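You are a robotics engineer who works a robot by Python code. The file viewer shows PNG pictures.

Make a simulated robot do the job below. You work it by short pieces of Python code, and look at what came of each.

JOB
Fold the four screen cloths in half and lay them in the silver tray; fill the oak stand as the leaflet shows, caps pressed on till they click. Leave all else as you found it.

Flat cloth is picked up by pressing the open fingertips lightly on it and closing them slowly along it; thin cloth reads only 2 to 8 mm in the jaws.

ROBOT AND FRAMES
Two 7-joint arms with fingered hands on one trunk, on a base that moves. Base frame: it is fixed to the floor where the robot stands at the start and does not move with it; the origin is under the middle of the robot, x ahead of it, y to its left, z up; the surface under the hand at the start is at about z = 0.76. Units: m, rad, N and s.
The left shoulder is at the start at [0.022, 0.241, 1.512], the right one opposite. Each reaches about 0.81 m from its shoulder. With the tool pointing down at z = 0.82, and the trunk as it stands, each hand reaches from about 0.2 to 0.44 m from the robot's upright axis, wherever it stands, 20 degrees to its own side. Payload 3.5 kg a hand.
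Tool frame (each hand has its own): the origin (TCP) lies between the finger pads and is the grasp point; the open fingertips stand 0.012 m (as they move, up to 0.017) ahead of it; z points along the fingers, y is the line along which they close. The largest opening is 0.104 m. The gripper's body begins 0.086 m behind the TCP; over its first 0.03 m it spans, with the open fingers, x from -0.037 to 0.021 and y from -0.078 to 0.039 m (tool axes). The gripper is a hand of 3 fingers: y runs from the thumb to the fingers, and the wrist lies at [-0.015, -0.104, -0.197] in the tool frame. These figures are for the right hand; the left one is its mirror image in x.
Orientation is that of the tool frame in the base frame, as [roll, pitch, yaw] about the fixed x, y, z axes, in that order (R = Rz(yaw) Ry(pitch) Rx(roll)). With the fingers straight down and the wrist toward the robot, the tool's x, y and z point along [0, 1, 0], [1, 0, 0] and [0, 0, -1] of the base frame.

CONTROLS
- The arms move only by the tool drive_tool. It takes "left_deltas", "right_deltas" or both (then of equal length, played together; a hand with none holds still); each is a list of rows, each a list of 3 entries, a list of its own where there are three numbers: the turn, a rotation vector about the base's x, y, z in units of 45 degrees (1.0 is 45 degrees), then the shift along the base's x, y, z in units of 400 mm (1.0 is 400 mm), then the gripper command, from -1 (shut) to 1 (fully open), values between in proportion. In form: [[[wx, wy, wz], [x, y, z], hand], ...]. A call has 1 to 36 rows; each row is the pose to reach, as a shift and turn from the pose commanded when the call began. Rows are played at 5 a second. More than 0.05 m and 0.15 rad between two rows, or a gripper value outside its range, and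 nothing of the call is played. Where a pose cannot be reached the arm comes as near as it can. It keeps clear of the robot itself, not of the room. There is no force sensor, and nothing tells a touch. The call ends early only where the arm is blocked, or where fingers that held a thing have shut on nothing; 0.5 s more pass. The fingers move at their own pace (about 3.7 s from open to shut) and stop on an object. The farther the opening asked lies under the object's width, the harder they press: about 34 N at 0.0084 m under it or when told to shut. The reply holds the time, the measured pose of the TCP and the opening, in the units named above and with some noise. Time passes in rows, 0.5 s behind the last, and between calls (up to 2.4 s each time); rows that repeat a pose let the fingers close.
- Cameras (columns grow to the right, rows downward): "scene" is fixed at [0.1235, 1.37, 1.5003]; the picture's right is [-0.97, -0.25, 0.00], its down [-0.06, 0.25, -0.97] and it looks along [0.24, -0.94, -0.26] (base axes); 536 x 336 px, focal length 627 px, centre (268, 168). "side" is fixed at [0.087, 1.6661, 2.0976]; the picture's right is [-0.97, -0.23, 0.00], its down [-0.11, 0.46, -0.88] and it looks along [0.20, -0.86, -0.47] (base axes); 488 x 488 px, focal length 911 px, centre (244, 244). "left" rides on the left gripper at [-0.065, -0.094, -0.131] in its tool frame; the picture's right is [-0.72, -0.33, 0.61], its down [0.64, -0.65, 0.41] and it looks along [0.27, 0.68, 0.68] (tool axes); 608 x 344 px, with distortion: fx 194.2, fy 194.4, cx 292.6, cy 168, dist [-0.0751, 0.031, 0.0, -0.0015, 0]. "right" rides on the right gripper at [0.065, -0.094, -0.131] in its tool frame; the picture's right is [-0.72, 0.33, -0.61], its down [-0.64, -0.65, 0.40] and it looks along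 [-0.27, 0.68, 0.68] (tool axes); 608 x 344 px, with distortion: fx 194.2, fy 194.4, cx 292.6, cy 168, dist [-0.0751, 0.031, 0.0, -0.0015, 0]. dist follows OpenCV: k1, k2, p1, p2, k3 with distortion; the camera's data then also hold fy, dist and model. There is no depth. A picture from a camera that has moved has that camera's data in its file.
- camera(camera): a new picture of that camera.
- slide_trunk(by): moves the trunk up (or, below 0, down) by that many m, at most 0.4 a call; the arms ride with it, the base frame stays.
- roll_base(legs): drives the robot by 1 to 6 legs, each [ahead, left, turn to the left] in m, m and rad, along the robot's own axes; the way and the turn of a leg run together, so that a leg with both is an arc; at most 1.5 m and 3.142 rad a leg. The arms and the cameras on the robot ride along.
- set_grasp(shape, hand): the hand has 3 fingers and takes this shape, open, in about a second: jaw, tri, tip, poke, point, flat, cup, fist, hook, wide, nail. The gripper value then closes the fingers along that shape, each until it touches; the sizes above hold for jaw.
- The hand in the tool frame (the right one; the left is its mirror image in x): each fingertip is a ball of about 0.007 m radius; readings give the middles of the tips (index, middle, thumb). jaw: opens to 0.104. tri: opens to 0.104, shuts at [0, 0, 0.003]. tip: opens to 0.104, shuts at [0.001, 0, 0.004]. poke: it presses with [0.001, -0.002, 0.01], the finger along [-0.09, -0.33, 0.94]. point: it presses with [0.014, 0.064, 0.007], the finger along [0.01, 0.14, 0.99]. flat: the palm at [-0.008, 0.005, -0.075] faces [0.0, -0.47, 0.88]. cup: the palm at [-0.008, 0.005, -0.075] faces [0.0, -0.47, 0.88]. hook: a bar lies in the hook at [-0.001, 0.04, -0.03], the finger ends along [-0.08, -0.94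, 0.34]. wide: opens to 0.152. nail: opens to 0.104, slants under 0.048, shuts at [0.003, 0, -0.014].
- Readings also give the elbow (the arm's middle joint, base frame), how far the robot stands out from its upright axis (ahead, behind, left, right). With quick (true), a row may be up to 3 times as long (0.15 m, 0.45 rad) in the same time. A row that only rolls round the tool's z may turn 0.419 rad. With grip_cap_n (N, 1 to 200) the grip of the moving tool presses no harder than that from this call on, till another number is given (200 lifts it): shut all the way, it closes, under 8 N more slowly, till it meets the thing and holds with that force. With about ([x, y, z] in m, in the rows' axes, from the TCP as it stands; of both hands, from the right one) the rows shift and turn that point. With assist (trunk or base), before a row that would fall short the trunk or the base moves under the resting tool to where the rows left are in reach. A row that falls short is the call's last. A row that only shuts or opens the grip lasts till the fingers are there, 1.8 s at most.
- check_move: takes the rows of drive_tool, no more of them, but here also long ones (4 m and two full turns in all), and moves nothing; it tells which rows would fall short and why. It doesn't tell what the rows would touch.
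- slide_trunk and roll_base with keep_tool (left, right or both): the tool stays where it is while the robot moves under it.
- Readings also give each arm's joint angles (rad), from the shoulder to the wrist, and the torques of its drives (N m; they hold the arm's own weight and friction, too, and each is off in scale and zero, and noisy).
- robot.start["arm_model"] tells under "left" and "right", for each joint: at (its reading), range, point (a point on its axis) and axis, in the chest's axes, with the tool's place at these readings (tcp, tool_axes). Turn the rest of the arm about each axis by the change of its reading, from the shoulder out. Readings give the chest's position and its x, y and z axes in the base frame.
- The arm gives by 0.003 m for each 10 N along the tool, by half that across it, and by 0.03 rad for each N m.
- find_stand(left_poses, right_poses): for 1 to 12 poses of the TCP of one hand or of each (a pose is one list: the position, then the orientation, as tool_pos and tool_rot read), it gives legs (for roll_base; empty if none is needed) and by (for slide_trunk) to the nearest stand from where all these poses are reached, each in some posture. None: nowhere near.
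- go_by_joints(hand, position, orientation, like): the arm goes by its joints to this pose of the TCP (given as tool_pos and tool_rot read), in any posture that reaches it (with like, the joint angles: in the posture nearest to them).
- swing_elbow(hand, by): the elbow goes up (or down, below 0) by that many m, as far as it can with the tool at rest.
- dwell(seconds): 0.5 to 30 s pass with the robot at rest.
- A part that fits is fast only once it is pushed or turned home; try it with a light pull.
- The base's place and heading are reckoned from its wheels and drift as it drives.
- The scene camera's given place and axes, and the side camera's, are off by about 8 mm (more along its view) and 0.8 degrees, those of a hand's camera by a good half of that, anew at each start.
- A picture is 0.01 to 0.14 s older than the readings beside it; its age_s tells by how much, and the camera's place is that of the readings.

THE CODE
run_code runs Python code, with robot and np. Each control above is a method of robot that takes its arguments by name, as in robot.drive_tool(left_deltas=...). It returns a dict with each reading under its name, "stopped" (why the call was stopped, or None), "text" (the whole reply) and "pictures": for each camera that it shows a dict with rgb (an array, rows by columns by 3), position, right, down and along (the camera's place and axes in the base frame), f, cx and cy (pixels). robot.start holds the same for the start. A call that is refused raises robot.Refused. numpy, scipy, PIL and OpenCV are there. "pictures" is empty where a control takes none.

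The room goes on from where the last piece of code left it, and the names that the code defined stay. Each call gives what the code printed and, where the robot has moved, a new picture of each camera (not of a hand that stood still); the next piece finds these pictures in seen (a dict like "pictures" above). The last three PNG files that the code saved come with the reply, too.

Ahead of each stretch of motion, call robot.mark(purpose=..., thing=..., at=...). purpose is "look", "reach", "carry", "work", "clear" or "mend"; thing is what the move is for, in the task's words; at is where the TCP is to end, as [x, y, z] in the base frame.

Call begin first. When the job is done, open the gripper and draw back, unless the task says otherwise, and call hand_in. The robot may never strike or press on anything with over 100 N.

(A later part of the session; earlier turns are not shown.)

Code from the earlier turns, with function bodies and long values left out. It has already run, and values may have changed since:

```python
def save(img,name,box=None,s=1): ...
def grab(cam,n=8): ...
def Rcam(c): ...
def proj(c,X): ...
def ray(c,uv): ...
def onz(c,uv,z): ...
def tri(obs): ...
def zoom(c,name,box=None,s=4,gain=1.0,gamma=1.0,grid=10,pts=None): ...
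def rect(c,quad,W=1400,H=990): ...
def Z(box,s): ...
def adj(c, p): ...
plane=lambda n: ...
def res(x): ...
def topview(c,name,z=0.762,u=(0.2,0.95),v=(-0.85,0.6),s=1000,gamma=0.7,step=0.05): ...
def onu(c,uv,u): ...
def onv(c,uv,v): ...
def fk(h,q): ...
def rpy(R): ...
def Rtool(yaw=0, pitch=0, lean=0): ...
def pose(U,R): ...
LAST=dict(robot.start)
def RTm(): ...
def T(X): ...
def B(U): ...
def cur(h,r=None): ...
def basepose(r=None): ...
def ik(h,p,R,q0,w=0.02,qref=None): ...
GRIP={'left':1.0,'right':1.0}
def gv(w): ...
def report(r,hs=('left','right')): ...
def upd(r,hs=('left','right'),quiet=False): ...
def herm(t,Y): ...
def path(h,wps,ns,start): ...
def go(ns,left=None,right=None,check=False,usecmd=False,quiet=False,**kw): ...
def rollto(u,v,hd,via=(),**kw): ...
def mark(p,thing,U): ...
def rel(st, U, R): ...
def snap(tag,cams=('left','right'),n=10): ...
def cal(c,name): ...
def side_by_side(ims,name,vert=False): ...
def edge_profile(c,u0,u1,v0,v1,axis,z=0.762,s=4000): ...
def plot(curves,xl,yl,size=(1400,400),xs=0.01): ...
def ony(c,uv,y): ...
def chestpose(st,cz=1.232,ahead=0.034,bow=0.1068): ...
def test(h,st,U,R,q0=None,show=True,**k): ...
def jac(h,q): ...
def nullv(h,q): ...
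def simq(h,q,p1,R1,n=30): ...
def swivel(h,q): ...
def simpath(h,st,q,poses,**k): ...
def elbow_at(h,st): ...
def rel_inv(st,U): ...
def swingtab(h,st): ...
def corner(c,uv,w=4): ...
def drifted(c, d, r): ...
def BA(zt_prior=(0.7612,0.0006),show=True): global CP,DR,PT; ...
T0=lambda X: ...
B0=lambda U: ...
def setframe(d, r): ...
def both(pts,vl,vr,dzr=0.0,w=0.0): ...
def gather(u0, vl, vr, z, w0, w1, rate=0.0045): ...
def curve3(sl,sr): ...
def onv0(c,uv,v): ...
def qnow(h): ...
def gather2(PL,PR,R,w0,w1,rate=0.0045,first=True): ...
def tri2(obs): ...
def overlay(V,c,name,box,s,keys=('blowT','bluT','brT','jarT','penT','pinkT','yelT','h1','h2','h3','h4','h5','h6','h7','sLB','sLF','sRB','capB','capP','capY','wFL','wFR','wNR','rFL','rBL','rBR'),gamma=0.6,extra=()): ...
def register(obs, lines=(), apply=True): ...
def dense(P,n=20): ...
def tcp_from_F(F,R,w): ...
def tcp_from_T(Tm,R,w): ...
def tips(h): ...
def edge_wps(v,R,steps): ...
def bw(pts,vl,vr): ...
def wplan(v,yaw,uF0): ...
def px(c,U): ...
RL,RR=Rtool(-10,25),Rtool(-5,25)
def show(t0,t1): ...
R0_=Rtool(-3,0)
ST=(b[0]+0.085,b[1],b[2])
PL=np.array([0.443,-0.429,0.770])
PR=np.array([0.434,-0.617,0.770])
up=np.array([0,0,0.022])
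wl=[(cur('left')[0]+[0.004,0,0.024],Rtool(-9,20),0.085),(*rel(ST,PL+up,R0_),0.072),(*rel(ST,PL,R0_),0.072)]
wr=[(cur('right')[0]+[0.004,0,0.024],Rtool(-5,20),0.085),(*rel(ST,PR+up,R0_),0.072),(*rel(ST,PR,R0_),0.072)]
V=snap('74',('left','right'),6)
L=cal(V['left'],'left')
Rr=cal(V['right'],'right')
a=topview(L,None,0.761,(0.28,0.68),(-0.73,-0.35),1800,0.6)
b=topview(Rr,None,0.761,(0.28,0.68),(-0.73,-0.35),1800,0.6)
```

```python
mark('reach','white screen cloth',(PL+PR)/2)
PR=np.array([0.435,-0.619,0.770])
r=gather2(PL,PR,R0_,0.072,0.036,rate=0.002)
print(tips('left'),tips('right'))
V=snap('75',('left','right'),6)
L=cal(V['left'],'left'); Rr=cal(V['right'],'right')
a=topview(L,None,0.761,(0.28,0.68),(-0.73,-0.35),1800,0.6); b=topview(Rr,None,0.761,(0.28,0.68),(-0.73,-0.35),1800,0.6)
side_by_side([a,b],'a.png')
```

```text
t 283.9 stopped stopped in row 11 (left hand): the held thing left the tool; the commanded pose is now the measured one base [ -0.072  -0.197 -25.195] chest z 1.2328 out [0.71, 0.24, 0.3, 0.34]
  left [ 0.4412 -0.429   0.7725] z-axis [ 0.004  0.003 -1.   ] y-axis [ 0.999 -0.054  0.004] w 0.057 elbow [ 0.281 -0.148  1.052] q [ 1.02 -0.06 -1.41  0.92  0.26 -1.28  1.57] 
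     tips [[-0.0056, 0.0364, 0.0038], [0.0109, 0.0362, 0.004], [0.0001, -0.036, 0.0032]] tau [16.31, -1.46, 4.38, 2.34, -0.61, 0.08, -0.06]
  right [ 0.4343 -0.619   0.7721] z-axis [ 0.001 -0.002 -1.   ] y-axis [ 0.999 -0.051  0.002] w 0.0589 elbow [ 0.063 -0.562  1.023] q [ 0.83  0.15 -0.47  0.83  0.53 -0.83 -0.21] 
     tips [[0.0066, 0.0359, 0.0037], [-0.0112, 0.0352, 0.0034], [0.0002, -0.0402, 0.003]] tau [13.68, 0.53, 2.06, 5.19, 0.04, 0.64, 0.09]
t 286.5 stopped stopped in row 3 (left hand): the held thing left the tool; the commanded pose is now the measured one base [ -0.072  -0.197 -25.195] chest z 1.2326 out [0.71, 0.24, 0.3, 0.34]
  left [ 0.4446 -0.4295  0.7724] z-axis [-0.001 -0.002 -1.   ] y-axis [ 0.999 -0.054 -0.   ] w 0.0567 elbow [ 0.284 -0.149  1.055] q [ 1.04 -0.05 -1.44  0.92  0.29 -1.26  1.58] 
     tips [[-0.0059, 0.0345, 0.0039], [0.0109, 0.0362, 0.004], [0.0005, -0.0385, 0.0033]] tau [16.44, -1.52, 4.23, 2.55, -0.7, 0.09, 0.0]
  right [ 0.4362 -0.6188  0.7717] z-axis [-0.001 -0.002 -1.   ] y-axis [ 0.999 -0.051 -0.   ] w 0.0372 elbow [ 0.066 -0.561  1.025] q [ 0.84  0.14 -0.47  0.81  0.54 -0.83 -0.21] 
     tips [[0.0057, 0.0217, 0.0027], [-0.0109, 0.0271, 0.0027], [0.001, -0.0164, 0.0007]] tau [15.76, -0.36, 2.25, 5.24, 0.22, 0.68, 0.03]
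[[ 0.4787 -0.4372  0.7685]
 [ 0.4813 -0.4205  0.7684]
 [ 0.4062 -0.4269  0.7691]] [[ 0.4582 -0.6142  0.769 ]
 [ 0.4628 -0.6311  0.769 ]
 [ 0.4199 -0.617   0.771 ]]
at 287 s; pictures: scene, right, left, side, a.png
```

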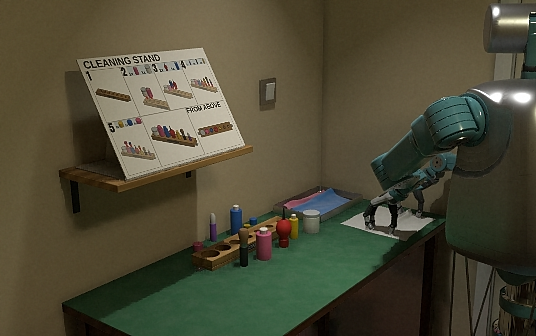

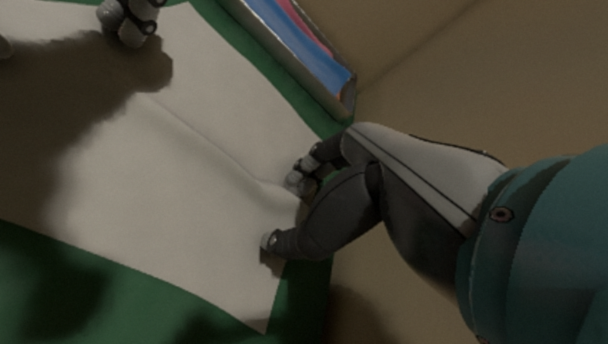

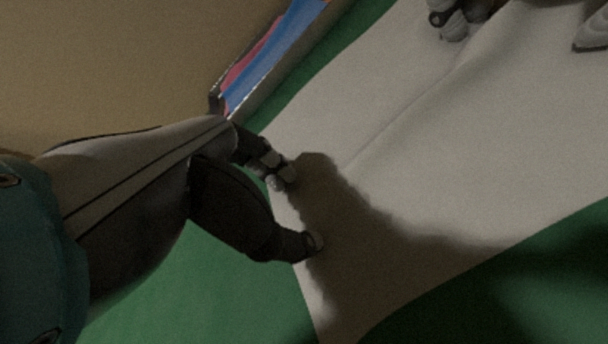

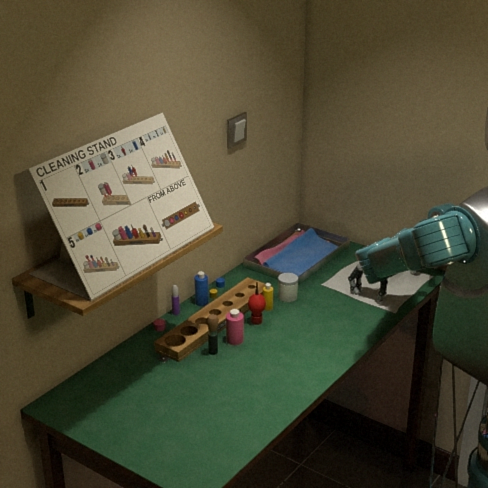

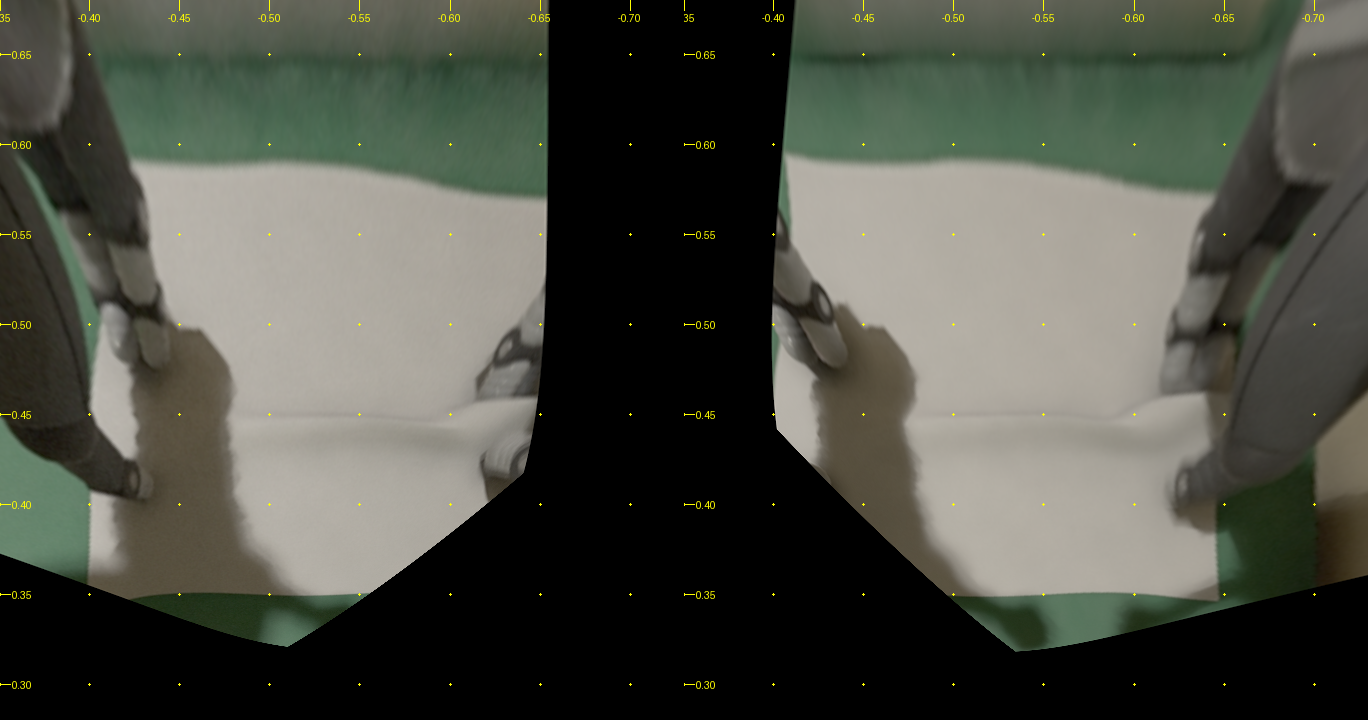

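```python
def close2(wl1,wr1,n,PL=None,PR=None,R=None):
    for k in range(4):
        GRIP['left']=gv(min(LAST['left_gripper_width'],0.104)) if GRIP['left']>-0.99 else -1
        GRIP['right']=gv(min(LAST['right_gripper_width'],0.104)) if GRIP['right']>-0.99 else -1
        r=go([2,n],left=[(PL,R,None),(None,None,wl1)],right=[(PR,R,None),(None,None,wr1)])
        if r['stopped'] is None or 'left the tool' not in r['stopped']: return r
        if abs(r['left_gripper_width']-wl1)<0.006 and abs(r['right_gripper_width']-wr1)<0.006: return r
        n=max(2,int(max(r['left_gripper_width']-wl1,r['right_gripper_width']-wr1)/0.0025))
    return r
PL=np.array([0.443,-0.429,0.770]); PR=np.array([0.437,-0.619,0.770])
r=close2(0.02,0.016,15,PL,PR,R0_)
print(tips('left'),tips('right'))
V=snap('76',('left','right'),6)
L=cal(V['left'],'left'); Rr=cal(V['right'],'right')
a=topview(L,None,0.761,(0.28,0.68),(-0.73,-0.35),1800,0.6); b=topview(Rr,None,0.761,(0.28,0.68),(-0.73,-0.35),1800,0.6)
side_by_side([a,b],'a.png')
```

```text
t 288.9 stopped stopped in row 3 (right hand): the held thing left the tool; the commanded pose is now the measured one base [ -0.072  -0.197 -25.195] chest z 1.2327 out [0.71, 0.24, 0.3, 0.34]
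  left [ 0.4446 -0.4298  0.772 ] z-axis [ 0.006 -0.002 -1.   ] y-axis [ 0.998 -0.055  0.007] w 0.0387 elbow [ 0.286 -0.149  1.058] q [ 1.06 -0.05 -1.47  0.92  0.31 -1.25  1.61] 
     tips [[-0.0061, 0.0248, 0.0033], [0.0105, 0.0306, 0.0036], [-0.0011, -0.0226, 0.0024]] tau [15.28, -1.64, 4.4, 2.86, -0.02, 0.02, -0.08]
  right [ 0.4389 -0.6192  0.7724] z-axis [-0.001 -0.002 -1.   ] y-axis [ 0.999 -0.051 -0.   ] w 0.0394 elbow [ 0.069 -0.56   1.027] q [ 0.85  0.14 -0.47  0.79  0.54 -0.82 -0.22] 
     tips [[0.0063, 0.0257, 0.0045], [-0.0105, 0.026, 0.0042], [0.0005, -0.0306, 0.0034]] tau [14.57, -0.12, 2.18, 5.32, 0.15, 0.63, 0.04]
t 291.2 stopped stopped in row 4 (left hand): the held thing left the tool; the commanded pose is now the measured one base [ -0.072  -0.197 -25.195] chest z 1.2327 out [0.71, 0.24, 0.3, 0.34]
  left [ 0.4427 -0.4295  0.7724] z-axis [-0.     0.004 -1.   ] y-axis [ 0.999 -0.054 -0.   ] w 0.0363 elbow [ 0.286 -0.149  1.058] q [ 1.06 -0.05 -1.47  0.92  0.31 -1.26  1.6 ] 
     tips [[-0.0065, 0.0263, 0.004], [0.0111, 0.0261, 0.004], [0.0, -0.0265, 0.0032]] tau [16.18, -2.01, 4.48, 2.4, -0.31, 0.08, -0.07]
  right [ 0.4388 -0.6191  0.7722] z-axis [ 0.003 -0.002 -1.   ] y-axis [ 0.999 -0.051  0.004] w 0.0341 elbow [ 0.068 -0.56   1.027] q [ 0.85  0.14 -0.47  0.79  0.54 -0.82 -0.22] 
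     tips [[0.0058, 0.0255, 0.0048], [-0.0105, 0.026, 0.0042], [-0.0003, -0.0249, 0.003]] tau [13.18, 0.06, 1.57, 3.57, 0.02, 0.04, -0.04]
t 296.6 stopped None base [ -0.072  -0.197 -25.195] chest z 1.2329 out [0.7, 0.24, 0.3, 0.34]
  left [ 0.4432 -0.429   0.7719] z-axis [ 0.007 -0.    -1.   ] y-axis [ 0.999 -0.054  0.007] w 0.0201 elbow [ 0.286 -0.149  1.058] q [ 1.05 -0.05 -1.47  0.92  0.3  -1.26  1.61] 
     tips [[-0.0063, 0.0169, 0.0033], [0.0106, 0.0166, 0.0042], [0.0003, -0.0167, 0.0029]] tau [12.84, -1.42, 3.45, 2.29, 0.22, 0.06, -0.08]
  right [ 0.4373 -0.6182  0.7712] z-axis [ 0.005 -0.002 -1.   ] y-axis [ 0.999 -0.051  0.006] w 0.0152 elbow [ 0.067 -0.561  1.025] q [ 0.84  0.14 -0.47  0.8   0.54 -0.82 -0.22] 
     tips [[0.0065, 0.0127, 0.0025], [-0.0104, 0.0142, 0.0031], [-0.0003, -0.0109, 0.0016]] tau [11.79, 0.22, 1.27, 2.71, -0.04, -0.23, -0.04]
[[ 0.4597 -0.4362  0.7687]
 [ 0.4603 -0.4194  0.7678]
 [ 0.4265 -0.4279  0.7689]] [[ 0.4503 -0.6124  0.7688]
 [ 0.451  -0.6293  0.7682]
 [ 0.4264 -0.618   0.7695]]
at 297 s; pictures: scene, right, left, side, a.png
```

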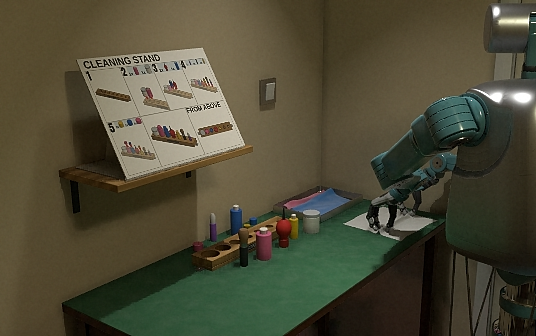

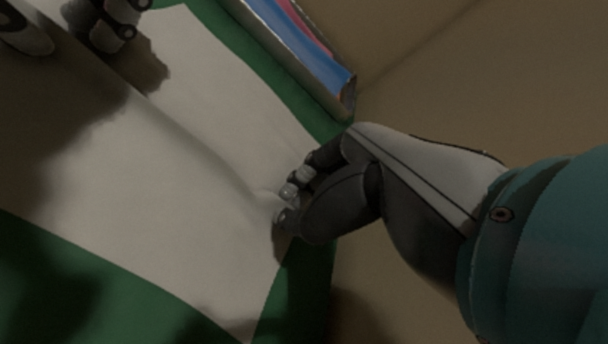

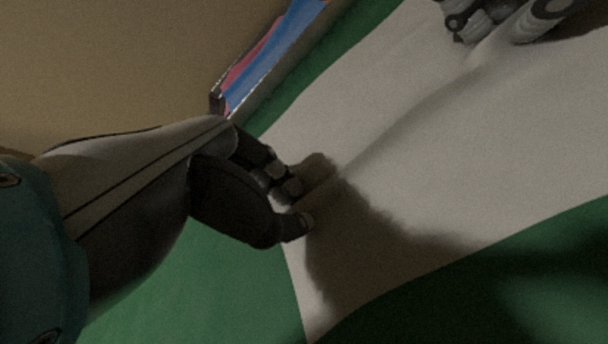

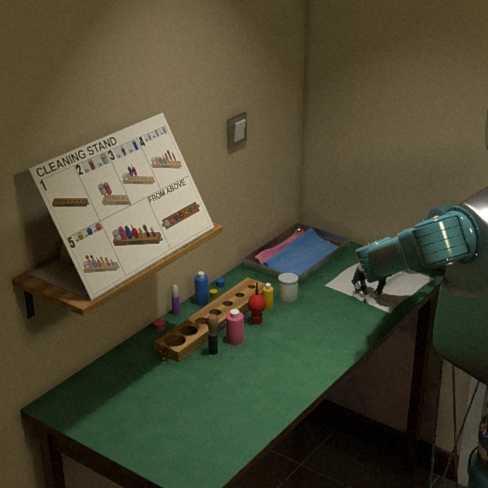

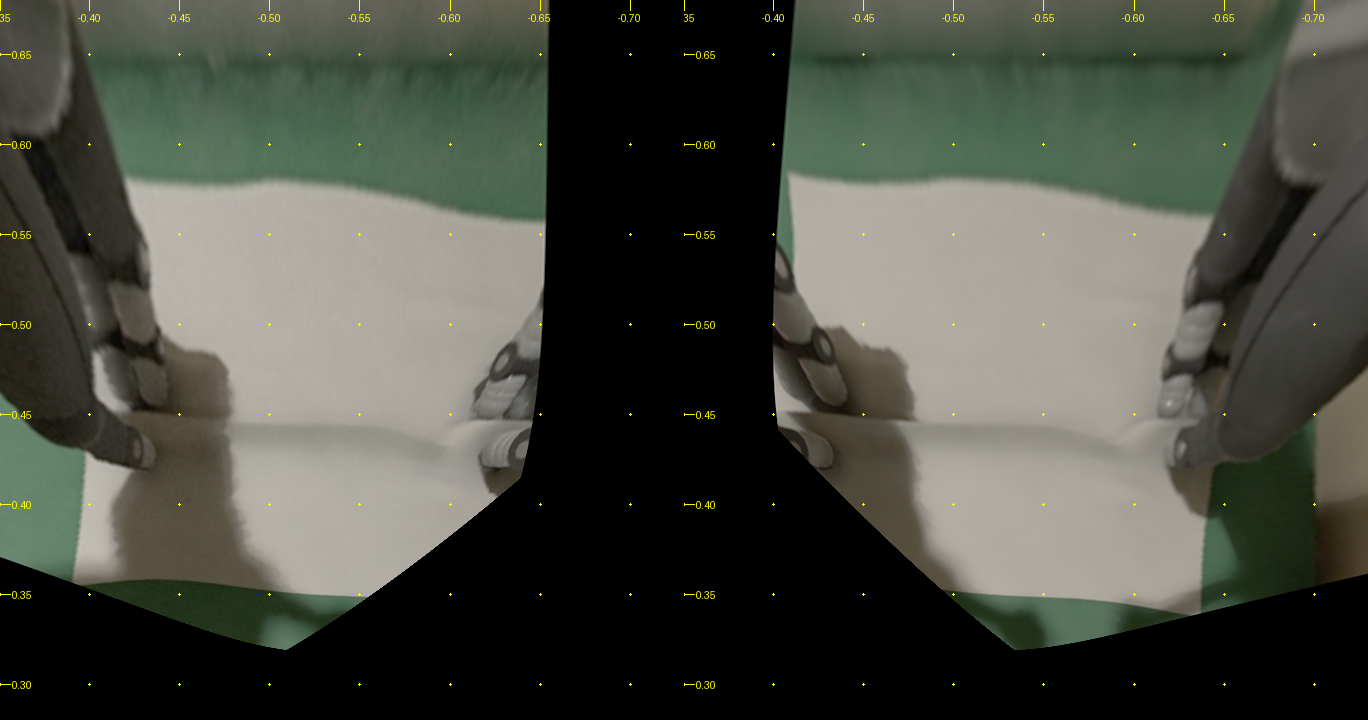

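```python
r=go([7,4],left=[(None,None,0.0),(None,None,0.0)],right=[(None,None,0.0),(None,None,0.0)],usecmd=True)
print(tips('left'),tips('right'))
V=snap('77',('left','right'),8)
L=cal(V['left'],'left'); Rr=cal(V['right'],'right')
a=topview(L,None,0.761,(0.28,0.68),(-0.73,-0.35),1800,0.6); b=topview(Rr,None,0.761,(0.28,0.68),(-0.73,-0.35),1800,0.6)
side_by_side([a,b],'a.png')
zoom(V['left'],'b.png',(220,0,608,280),3,gamma=0.6,grid=50)
zoom(V['right'],'c.png',(0,0,388,280),3,gamma=0.6,grid=50)
```

```text
t 299.7 stopped None base [ -0.072  -0.197 -25.195] chest z 1.2329 out [0.69, 0.24, 0.3, 0.34]
  left [ 0.4434 -0.4283  0.7714] z-axis [ 0.009 -0.    -1.   ] y-axis [ 0.999 -0.052  0.009] w 0.0028 elbow [ 0.285 -0.148  1.057] q [ 1.05 -0.05 -1.47  0.92  0.3  -1.26  1.61] 
     tips [[-0.007, 0.0081, 0.003], [0.0094, 0.0025, 0.0017], [-0.0009, -0.0046, 0.001]] tau [13.22, -1.9, 3.63, 2.94, 0.27, 0.32, -0.06]
  right [ 0.4371 -0.6177  0.7713] z-axis [ 0.007 -0.    -1.   ] y-axis [ 0.999 -0.051  0.007] w 0.0034 elbow [ 0.066 -0.56   1.025] q [ 0.84  0.14 -0.47  0.8   0.54 -0.82 -0.22] 
     tips [[0.0057, 0.0098, 0.0028], [-0.0126, 0.0049, 0.0008], [0.0007, -0.0019, 0.0]] tau [11.89, 0.94, 1.34, 3.3, -0.09, -0.11, -0.05]
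[[ 0.4512 -0.4357  0.7685]
 [ 0.4464 -0.4191  0.7697]
 [ 0.4388 -0.429   0.7704]] [[ 0.4472 -0.6125  0.7686]
 [ 0.4414 -0.6305  0.7705]
 [ 0.4352 -0.6169  0.7713]]
at 300 s; pictures: scene, right, left, side, a.png, b.png, c.png
```

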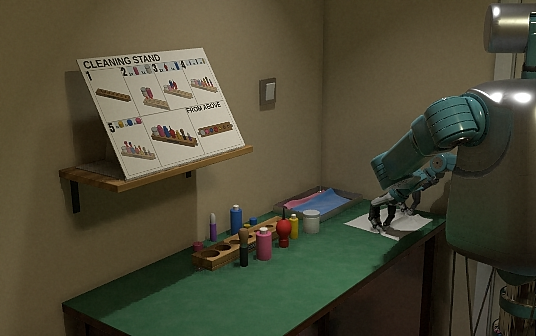

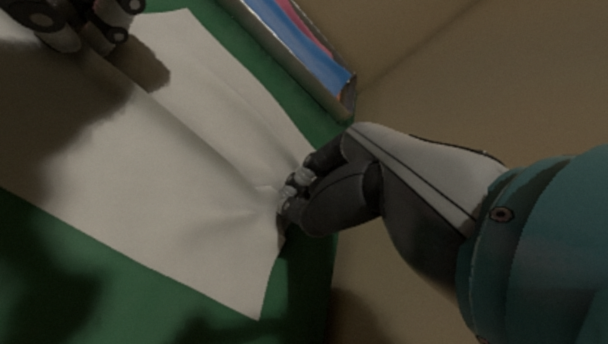

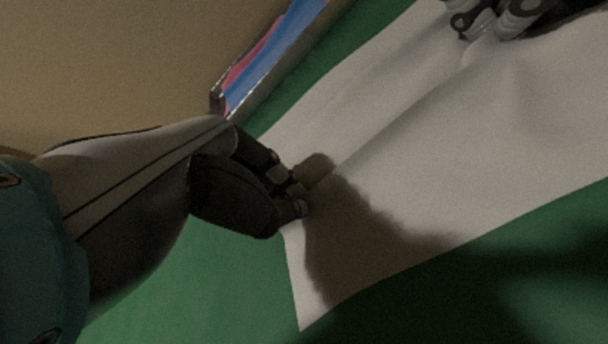

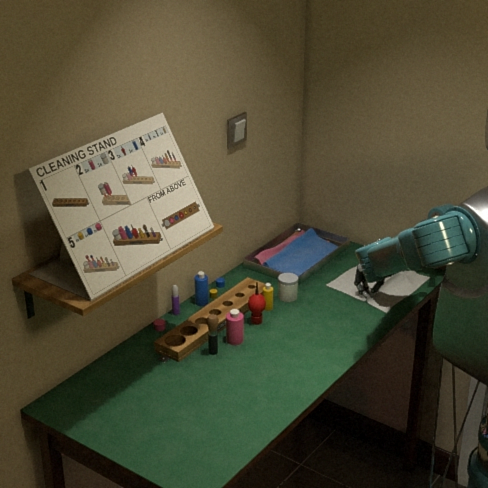

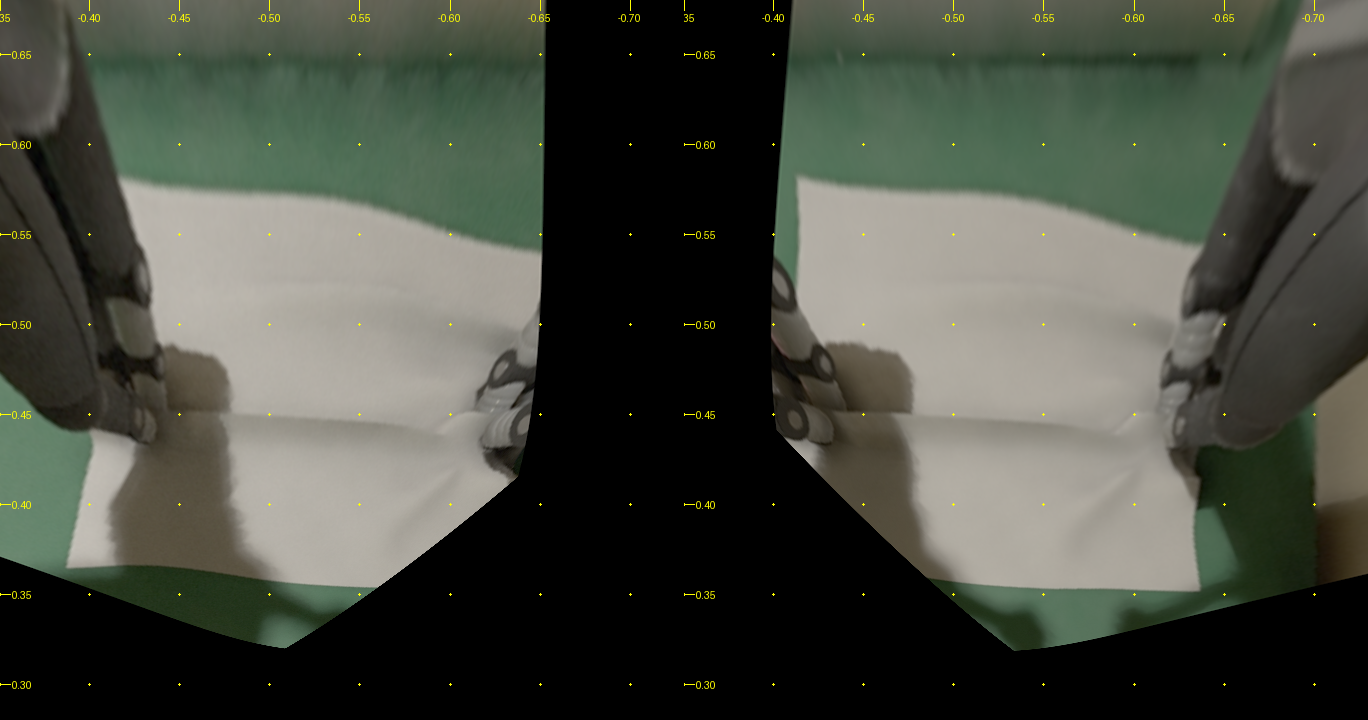

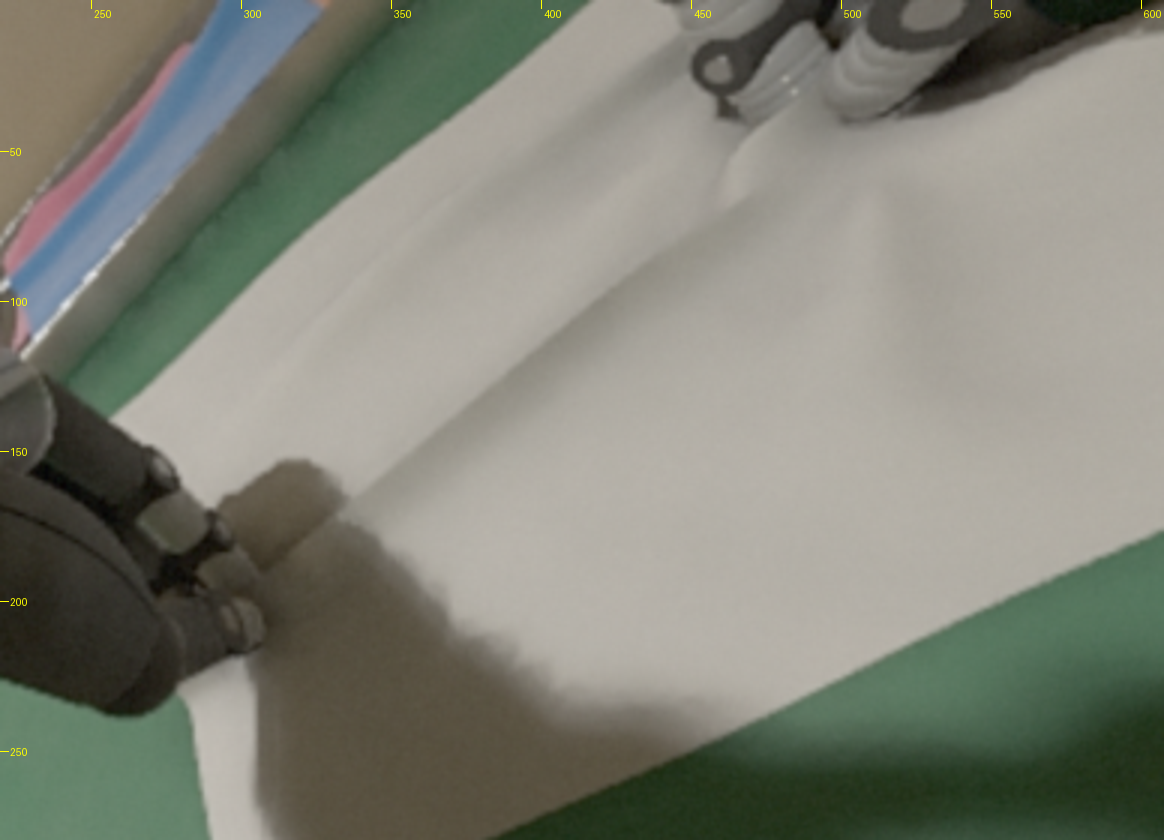

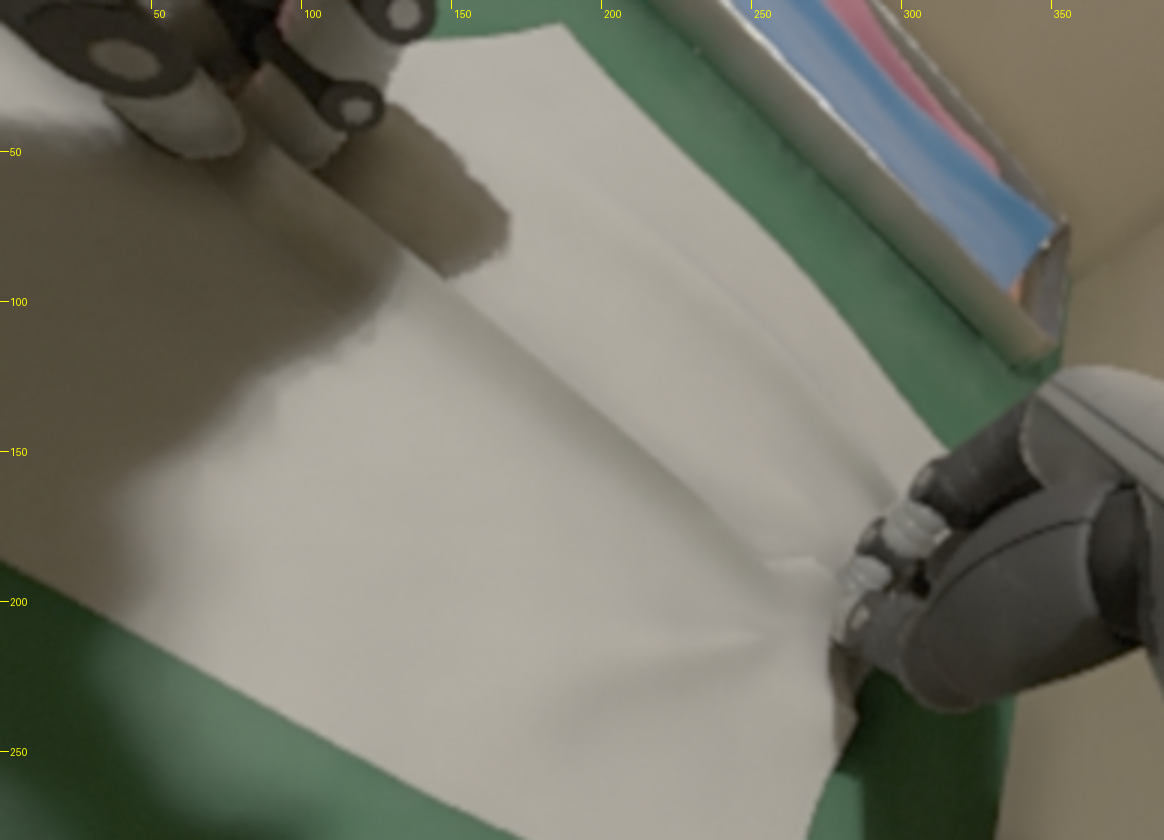

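```python
b=basepose()
for du in (-0.06,-0.08):
    ST=(b[0]+du,b[1],b[2])
    def ep(v,yaw,u0):
        out=[(np.array([u0,v,0.775]),Rtool(-3,0),0.03),(np.array([u0-0.01,v,0.80]),Rtool(-3,8),0.05)]
        for u,z,p,w in [(0.335,0.80,42,0.055),(0.326,0.7675,52,0.052),(0.3165,0.779,52,0.0)]:
            R=Rtool(yaw,p); out.append((tcp_from_F([u,v,z],R,w),R,w))
        return out
    w={h:[(*rel(ST,a,b_),c) for a,b_,c in ep(v,yaw,u0)] for h,v,yaw,u0 in (('left',-0.415,-10,0.377),('right',-0.612,-5,0.384))}
    go([2,3,6,4,4],check=True,**w)
    for h,v,yaw,u0 in (('left',-0.415,-10,0.377),('right',-0.612,-5,0.384)):
        simpath(h,ST,qnow(h),[(a,b_) for a,b_,c in ep(v,yaw,u0)][2:])
```

```text
left hand would fall short: row 15 (row 15: the arm would meet the robot's body; short by 0.007 m and 0.035 rad; another posture of the arm reaches the last pose; with assist the robot looks for a place from which the rows are in reach)
left fingertips at the last pose, as now bent (base frame): [[0.2, -0.527, 0.778], [0.204, -0.51, 0.775], [0.194, -0.517, 0.769]]
right fingertips at the last pose, as now bent (base frame): [[0.138, -0.701, 0.779], [0.126, -0.715, 0.777], [0.127, -0.701, 0.772]]
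  left [ 0.307 -0.41   0.78 ] q [ 0.86 -0.08 -1.91  1.11 -0.44 -1.67  2.1 ] elbow [ 0.175 -0.133  1.006] wrist [ 0.1  -0.36  0.86] sw 78
  left [ 0.303 -0.411  0.744] q [ 0.68 -0.31 -2.02  0.52 -0.57 -1.55  2.34] elbow [ 0.096 -0.168  0.989] wrist [ 0.09 -0.36  0.78] sw 79
  left [ 0.309 -0.414  0.776] q [ 0.79 -0.19 -1.99  0.83 -0.55 -1.68  2.22] elbow [ 0.14  -0.152  0.996] wrist [ 0.1  -0.36  0.82] sw 80
  right [ 0.307 -0.61   0.78 ] q [ 0.32  0.44 -0.57  1.29  0.75  0.11 -0.24] elbow [-0.161 -0.577  0.962] wrist [ 0.1  -0.61  0.86] sw 44
  right [ 0.303 -0.61   0.744] q [ 0.44  0.4  -0.83  0.9   0.67  0.61 -0.02] elbow [-0.127 -0.573  0.965] wrist [ 0.08 -0.61  0.78] sw 56
  right [ 0.309 -0.611  0.776] q [ 0.39  0.45 -0.75  1.09  0.71  0.48 -0.1 ] elbow [-0.145 -0.582  0.967] wrist [ 0.09 -0.61  0.82] sw 53
left hand would fall short: row 15 (row 15: the arm would meet the robot's body; short by 0.006 m and 0.017 rad; another posture of the arm reaches the last pose; with assist the robot looks for a place from which the rows are in reach)
left fingertips at the last pose, as now bent (base frame): [[0.218, -0.534, 0.778], [0.223, -0.517, 0.775], [0.213, -0.524, 0.769]]
right fingertips at the last pose, as now bent (base frame): [[0.157, -0.708, 0.779], [0.145, -0.722, 0.777], [0.146, -0.708, 0.772]]
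  left [ 0.307 -0.41   0.78 ] q [ 0.88 -0.07 -1.9   1.08 -0.43 -1.62  2.11] elbow [ 0.161 -0.131  1.009] wrist [ 0.1  -0.36  0.86] sw 79
  left [ 0.303 -0.411  0.744] q [ 0.69 -0.32 -2.01  0.45 -0.58 -1.49  2.36] elbow [ 0.078 -0.171  0.991] wrist [ 0.09 -0.36  0.78] sw 81
  left [ 0.309 -0.414  0.776] q [ 0.8  -0.19 -1.98  0.8  -0.55 -1.62  2.23] elbow [ 0.125 -0.152  0.999] wrist [ 0.1  -0.36  0.82] sw 82
  right [ 0.307 -0.61   0.78 ] q [ 0.39  0.42 -0.62  1.21  0.78  0.12 -0.25] elbow [-0.16  -0.577  0.965] wrist [ 0.1  -0.61  0.86] sw 44
  right [ 0.303 -0.61   0.744] q [ 0.51  0.35 -0.89  0.79  0.69  0.64  0.  ] elbow [-0.122 -0.569  0.97 ] wrist [ 0.08 -0.61  0.78] sw 57
  right [ 0.309 -0.611  0.776] q [ 0.47  0.42 -0.81  1.    0.74  0.49 -0.09] elbow [-0.142 -0.581  0.971] wrist [ 0.09 -0.61  0.82] sw 54
at 300 s; pictures: scene, side
```

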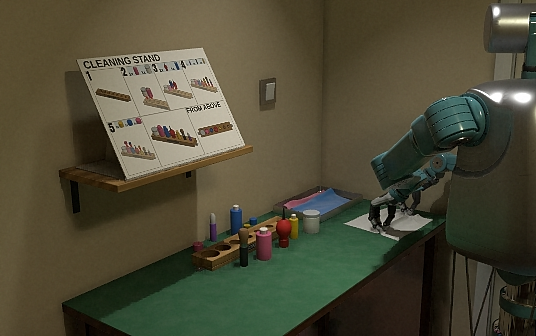

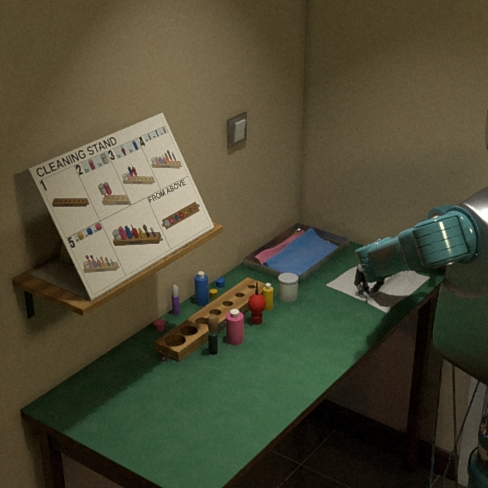

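```python
for du,dv in ((-0.06,0.04),(-0.06,0.055)):
    ST=(b[0]+du,b[1],b[2])
    H=(('left',-0.415+dv,-10,0.377),('right',-0.612+dv,-5,0.384))
    w={h:[(*rel(ST,a,b_),c) for a,b_,c in ep(v,yaw,u0)] for h,v,yaw,u0 in H}
    go([3,3,6,4,4],check=True,**w)
    for h,v,yaw,u0 in H:
        simpath(h,ST,qnow(h),[(a,b_) for a,b_,c in ep(v,yaw,u0)][2:])
```

```text
every row is in reach
left fingertips at the last pose, as now bent (base frame): [[0.213, -0.49, 0.778], [0.218, -0.473, 0.775], [0.208, -0.48, 0.769]]
right fingertips at the last pose, as now bent (base frame): [[0.152, -0.663, 0.779], [0.14, -0.678, 0.777], [0.141, -0.664, 0.772]]
  left [ 0.307 -0.37   0.78 ] q [ 0.86  0.05 -1.92  1.3  -0.48 -1.74  2.1 ] elbow [ 0.194 -0.097  1.002] wrist [ 0.1  -0.32  0.86] sw 78
  left [ 0.303 -0.371  0.744] q [ 0.72 -0.11 -2.01  0.86 -0.61 -1.69  2.29] elbow [ 0.138 -0.125  0.98 ] wrist [ 0.09 -0.32  0.78] sw 80
  left [ 0.309 -0.374  0.776] q [ 0.8  -0.04 -1.99  1.07 -0.6  -1.77  2.2 ] elbow [ 0.167 -0.115  0.991] wrist [ 0.1  -0.32  0.82] sw 81
  right [ 0.307 -0.57   0.78 ] q [ 0.22  0.31 -0.45  1.37  0.51  0.03 -0.17] elbow [-0.167 -0.535  0.944] wrist [ 0.1  -0.57  0.86] sw 30
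  right [ 0.303 -0.57   0.744] q [ 0.32  0.3  -0.64  1.    0.48  0.52 -0.04] elbow [-0.142 -0.54   0.948] wrist [ 0.08 -0.57  0.78] sw 40
  right [ 0.309 -0.571  0.776] q [ 0.27  0.33 -0.58  1.18  0.51  0.38 -0.1 ] elbow [-0.156 -0.544  0.948] wrist [ 0.09 -0.57  0.82] sw 38
every row is in reach
left fingertips at the last pose, as now bent (base frame): [[0.219, -0.476, 0.778], [0.223, -0.459, 0.775], [0.213, -0.466, 0.769]]
right fingertips at the last pose, as now bent (base frame): [[0.157, -0.649, 0.779], [0.145, -0.663, 0.777], [0.146, -0.65, 0.772]]
  left [ 0.307 -0.355  0.78 ] q [ 0.85  0.1  -1.93  1.36 -0.5  -1.76  2.1 ] elbow [ 0.199 -0.084  1.001] wrist [ 0.1  -0.3   0.86] sw 79
  left [ 0.303 -0.356  0.744] q [ 0.72 -0.06 -2.01  0.94 -0.63 -1.73  2.29] elbow [ 0.147 -0.111  0.978] wrist [ 0.09 -0.3   0.78] sw 80
  left [ 0.309 -0.359  0.776] q [ 0.8   0.01 -1.99  1.14 -0.61 -1.8   2.2 ] elbow [ 0.174 -0.102  0.99 ] wrist [ 0.1  -0.31  0.82] sw 81
  right [ 0.307 -0.555  0.78 ] q [ 0.19  0.26 -0.42  1.39  0.43  0.01 -0.15] elbow [-0.169 -0.52   0.939] wrist [ 0.1  -0.55  0.86] sw 26
  right [ 0.303 -0.555  0.744] q [ 0.28  0.26 -0.58  1.03  0.42  0.5  -0.05] elbow [-0.146 -0.526  0.943] wrist [ 0.08 -0.55  0.78] sw 35
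  right [ 0.309 -0.556  0.776] q [ 0.24  0.29 -0.53  1.2   0.43  0.36 -0.09] elbow [-0.159 -0.529  0.942] wrist [ 0.09 -0.55  0.82] sw 32
at 300 s; pictures: scene, side
```

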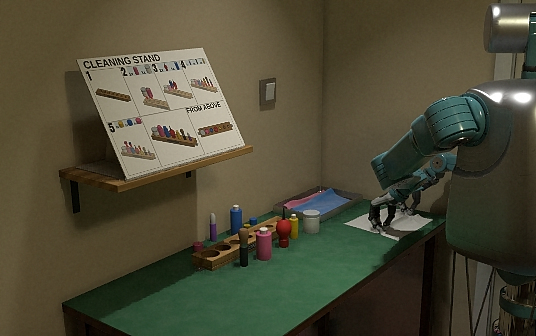

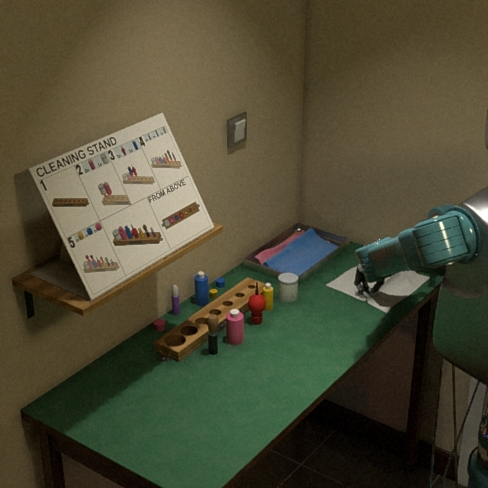

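```python
mark('carry','white screen cloth',[0.38,-0.478,0.775])
pl,pr=cur('left')[0],cur('right')[0]
r=go([2,6],left=[([pl[0],pl[1]+0.004,0.7745],R0_,0),([pl[0]-0.005,pl[1]+0.045,0.775],R0_,0)],right=[([pr[0],pr[1]+0.004,0.7745],R0_,0),([pr[0]+0.005,pr[1]+0.044,0.775],R0_,0)])
b=basepose()
r=rollto(b[0]-0.057,b[1],b[2])
V=snap('78',('left','right','side','scene'),8)
L=cal(V['left'],'left'); Rr=cal(V['right'],'right')
a=topview(L,None,0.761,(0.25,0.62),(-0.68,-0.30),1800,0.6); b_=topview(Rr,None,0.761,(0.25,0.62),(-0.68,-0.30),1800,0.6)
side_by_side([a,b_],'a.png')
zoom(V['side'],'b.png',(310,230,470,350),6,gamma=0.7)
```

```text
t 301.8 stopped None base [ -0.072  -0.197 -25.195] chest z 1.2328 out [0.68, 0.24, 0.32, 0.32]
  left [ 0.4382 -0.384   0.773 ] z-axis [-0.004  0.    -1.   ] y-axis [ 0.999 -0.052 -0.004] w 0.0009 elbow [ 0.306 -0.096  1.046] q [ 1.01  0.13 -1.46  1.21  0.29 -1.35  1.64] 
     tips [[-0.005, 0.0083, 0.0041], [0.0119, 0.0027, 0.0005], [-0.0005, -0.0043, 0.0013]] tau [14.44, -0.56, 4.71, 2.13, -0.33, -0.33, -0.15]
  right [ 0.4409 -0.5746  0.7721] z-axis [-0.009  0.    -1.   ] y-axis [ 0.999 -0.051 -0.009] w 0.0031 elbow [ 0.065 -0.543  1.014] q [ 0.8   0.09 -0.5   0.9   0.43 -0.87 -0.08] 
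     tips [[0.0063, 0.01, 0.0048], [-0.0111, 0.0043, 0.0009], [0.0017, -0.0023, 0.0004]] tau [14.22, -0.22, 2.3, 5.72, -0.04, 0.51, 0.11]
t 303.1 stopped None base [ -0.128  -0.197 -24.966] chest z 1.2328 out [0.68, 0.24, 0.32, 0.32]
  left [ 0.3835 -0.3832  0.7727] z-axis [-0.004  0.    -1.   ] y-axis [ 0.999 -0.051 -0.004] w 0.0009 elbow [ 0.25  -0.095  1.046] q [ 1.01  0.13 -1.46  1.21  0.29 -1.35  1.64] 
     tips [[-0.005, 0.0083, 0.0041], [0.0119, 0.0027, 0.0005], [-0.0005, -0.0043, 0.0013]] tau [15.47, -0.71, 5.02, 2.25, -0.65, -0.28, -0.1]
  right [ 0.3866 -0.5737  0.7723] z-axis [-0.009  0.    -1.   ] y-axis [ 0.999 -0.049 -0.009] w 0.0025 elbow [ 0.01  -0.543  1.014] q [ 0.8   0.09 -0.5   0.9   0.43 -0.87 -0.08] 
     tips [[0.0073, 0.011, 0.0042], [-0.0111, 0.004, 0.001], [0.0021, -0.0014, -0.0003]] tau [14.75, -0.02, 2.39, 5.52, -0.21, 0.61, 0.06]
at 303 s; pictures: scene, right, left, side, a.png, b.png
```

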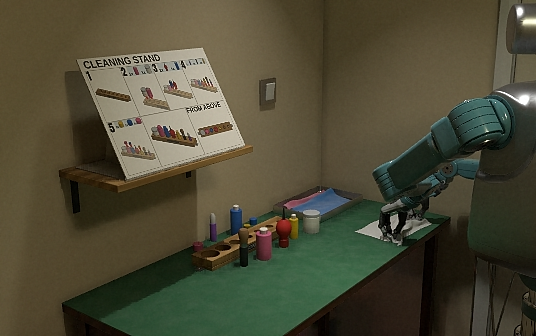

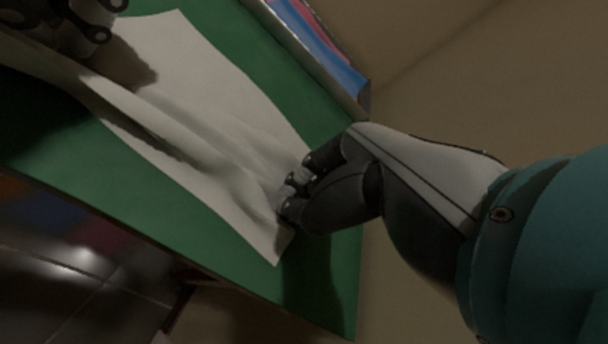

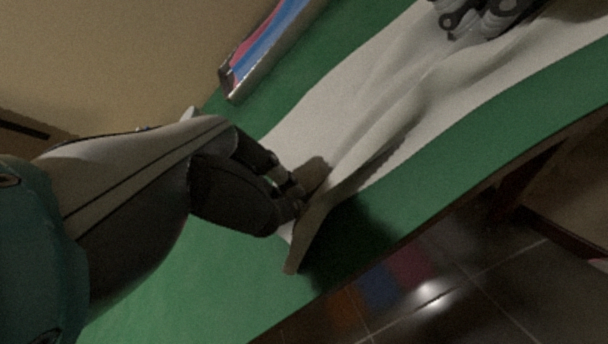

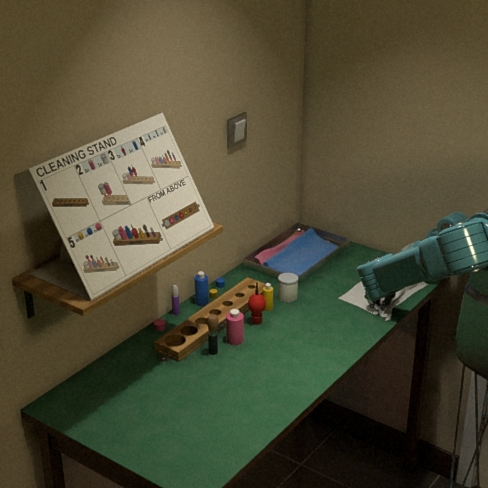

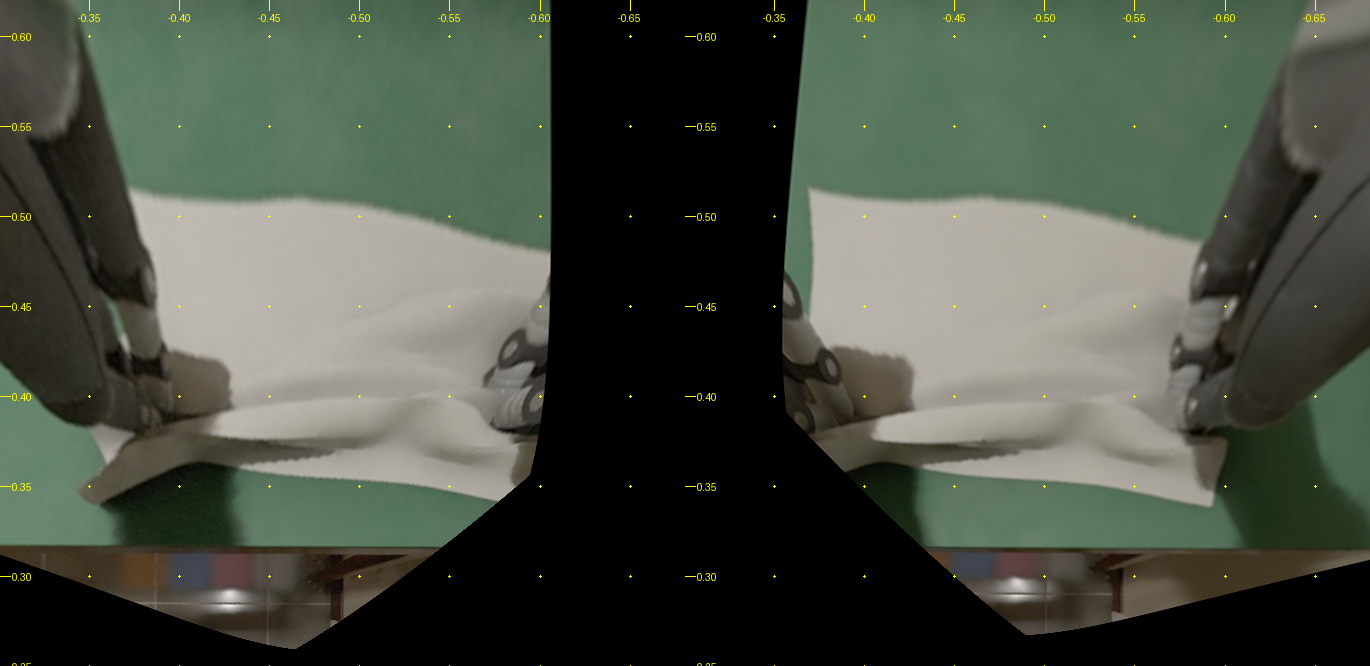

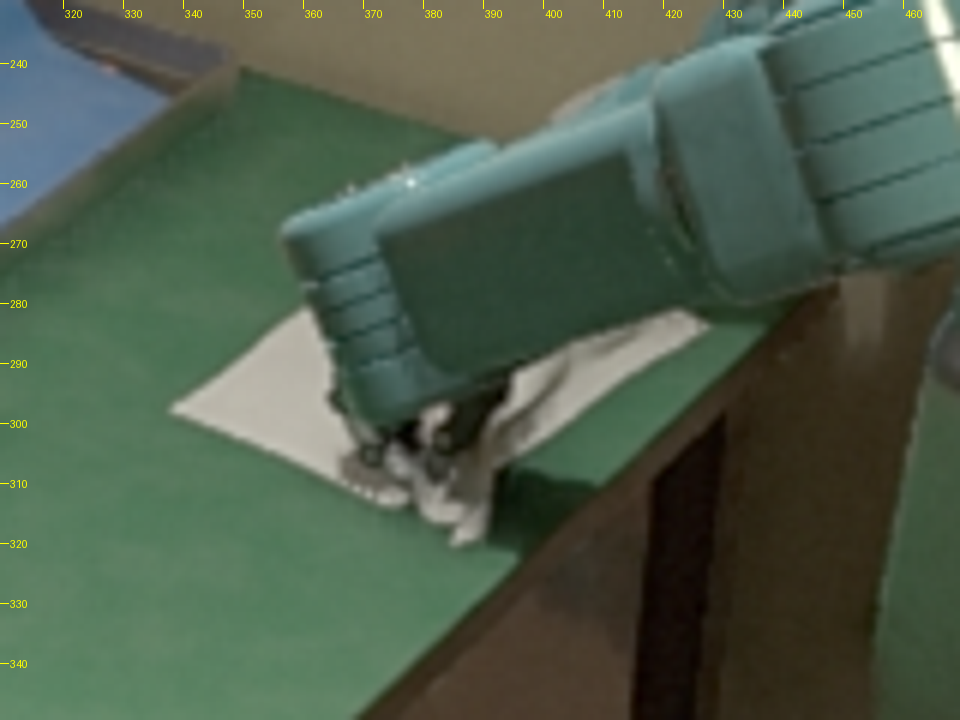

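```python
mark('carry','white screen cloth',[0.385,-0.478,0.785])
pts=[(0.375,0.81,0),(0.335,0.866,2),(0.296,0.866,4),(0.298,0.835,4)]
w=dict(left=[([u,-0.383,z],Rtool(-3,p),0) for u,z,p in pts],right=[([u,-0.573,z],Rtool(-3,p),0) for u,z,p in pts])
r=go([4,5,4,3],**w)
V=snap('79',('left','right','side','scene'),8)
zoom(V['left'],'a.png',None,2,gamma=0.6,grid=50)
zoom(V['right'],'b.png',None,2,gamma=0.6,grid=50)
zoom(V['scene'],'c.png',(340,170,470,280),7,gamma=0.7)
```

```text
t 306.7 stopped None base [ -0.129  -0.197 -24.966] chest z 1.2326 out [0.59, 0.24, 0.31, 0.41]
  left [ 0.2978 -0.3828  0.8353] z-axis [ 0.064 -0.003 -0.998] y-axis [ 0.997 -0.051  0.065] w 0.0009 elbow [ 0.25  -0.091  1.045] q [ 1.01  0.15 -1.51  1.63  0.22 -1.74  1.79] 
     tips [[-0.005, 0.0083, 0.0041], [0.0119, 0.0027, 0.0005], [-0.0005, -0.0043, 0.0013]] tau [13.49, -1.58, 5.66, 2.91, -0.8, -0.04, 0.0]
  right [ 0.2976 -0.5729  0.8348] z-axis [ 0.071 -0.007 -0.997] y-axis [ 0.996 -0.05   0.072] w 0.0025 elbow [-0.097 -0.588  0.977] q [ 0.5   0.38 -0.49  1.66  0.43 -1.12  0.13] 
     tips [[0.0073, 0.011, 0.0042], [-0.0111, 0.004, 0.001], [0.0021, -0.0014, -0.0003]] tau [10.65, 1.45, 4.01, 5.63, -0.14, 0.57, 0.14]
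at 308 s; pictures: scene, right, left, side, a.png, b.png, c.png
```

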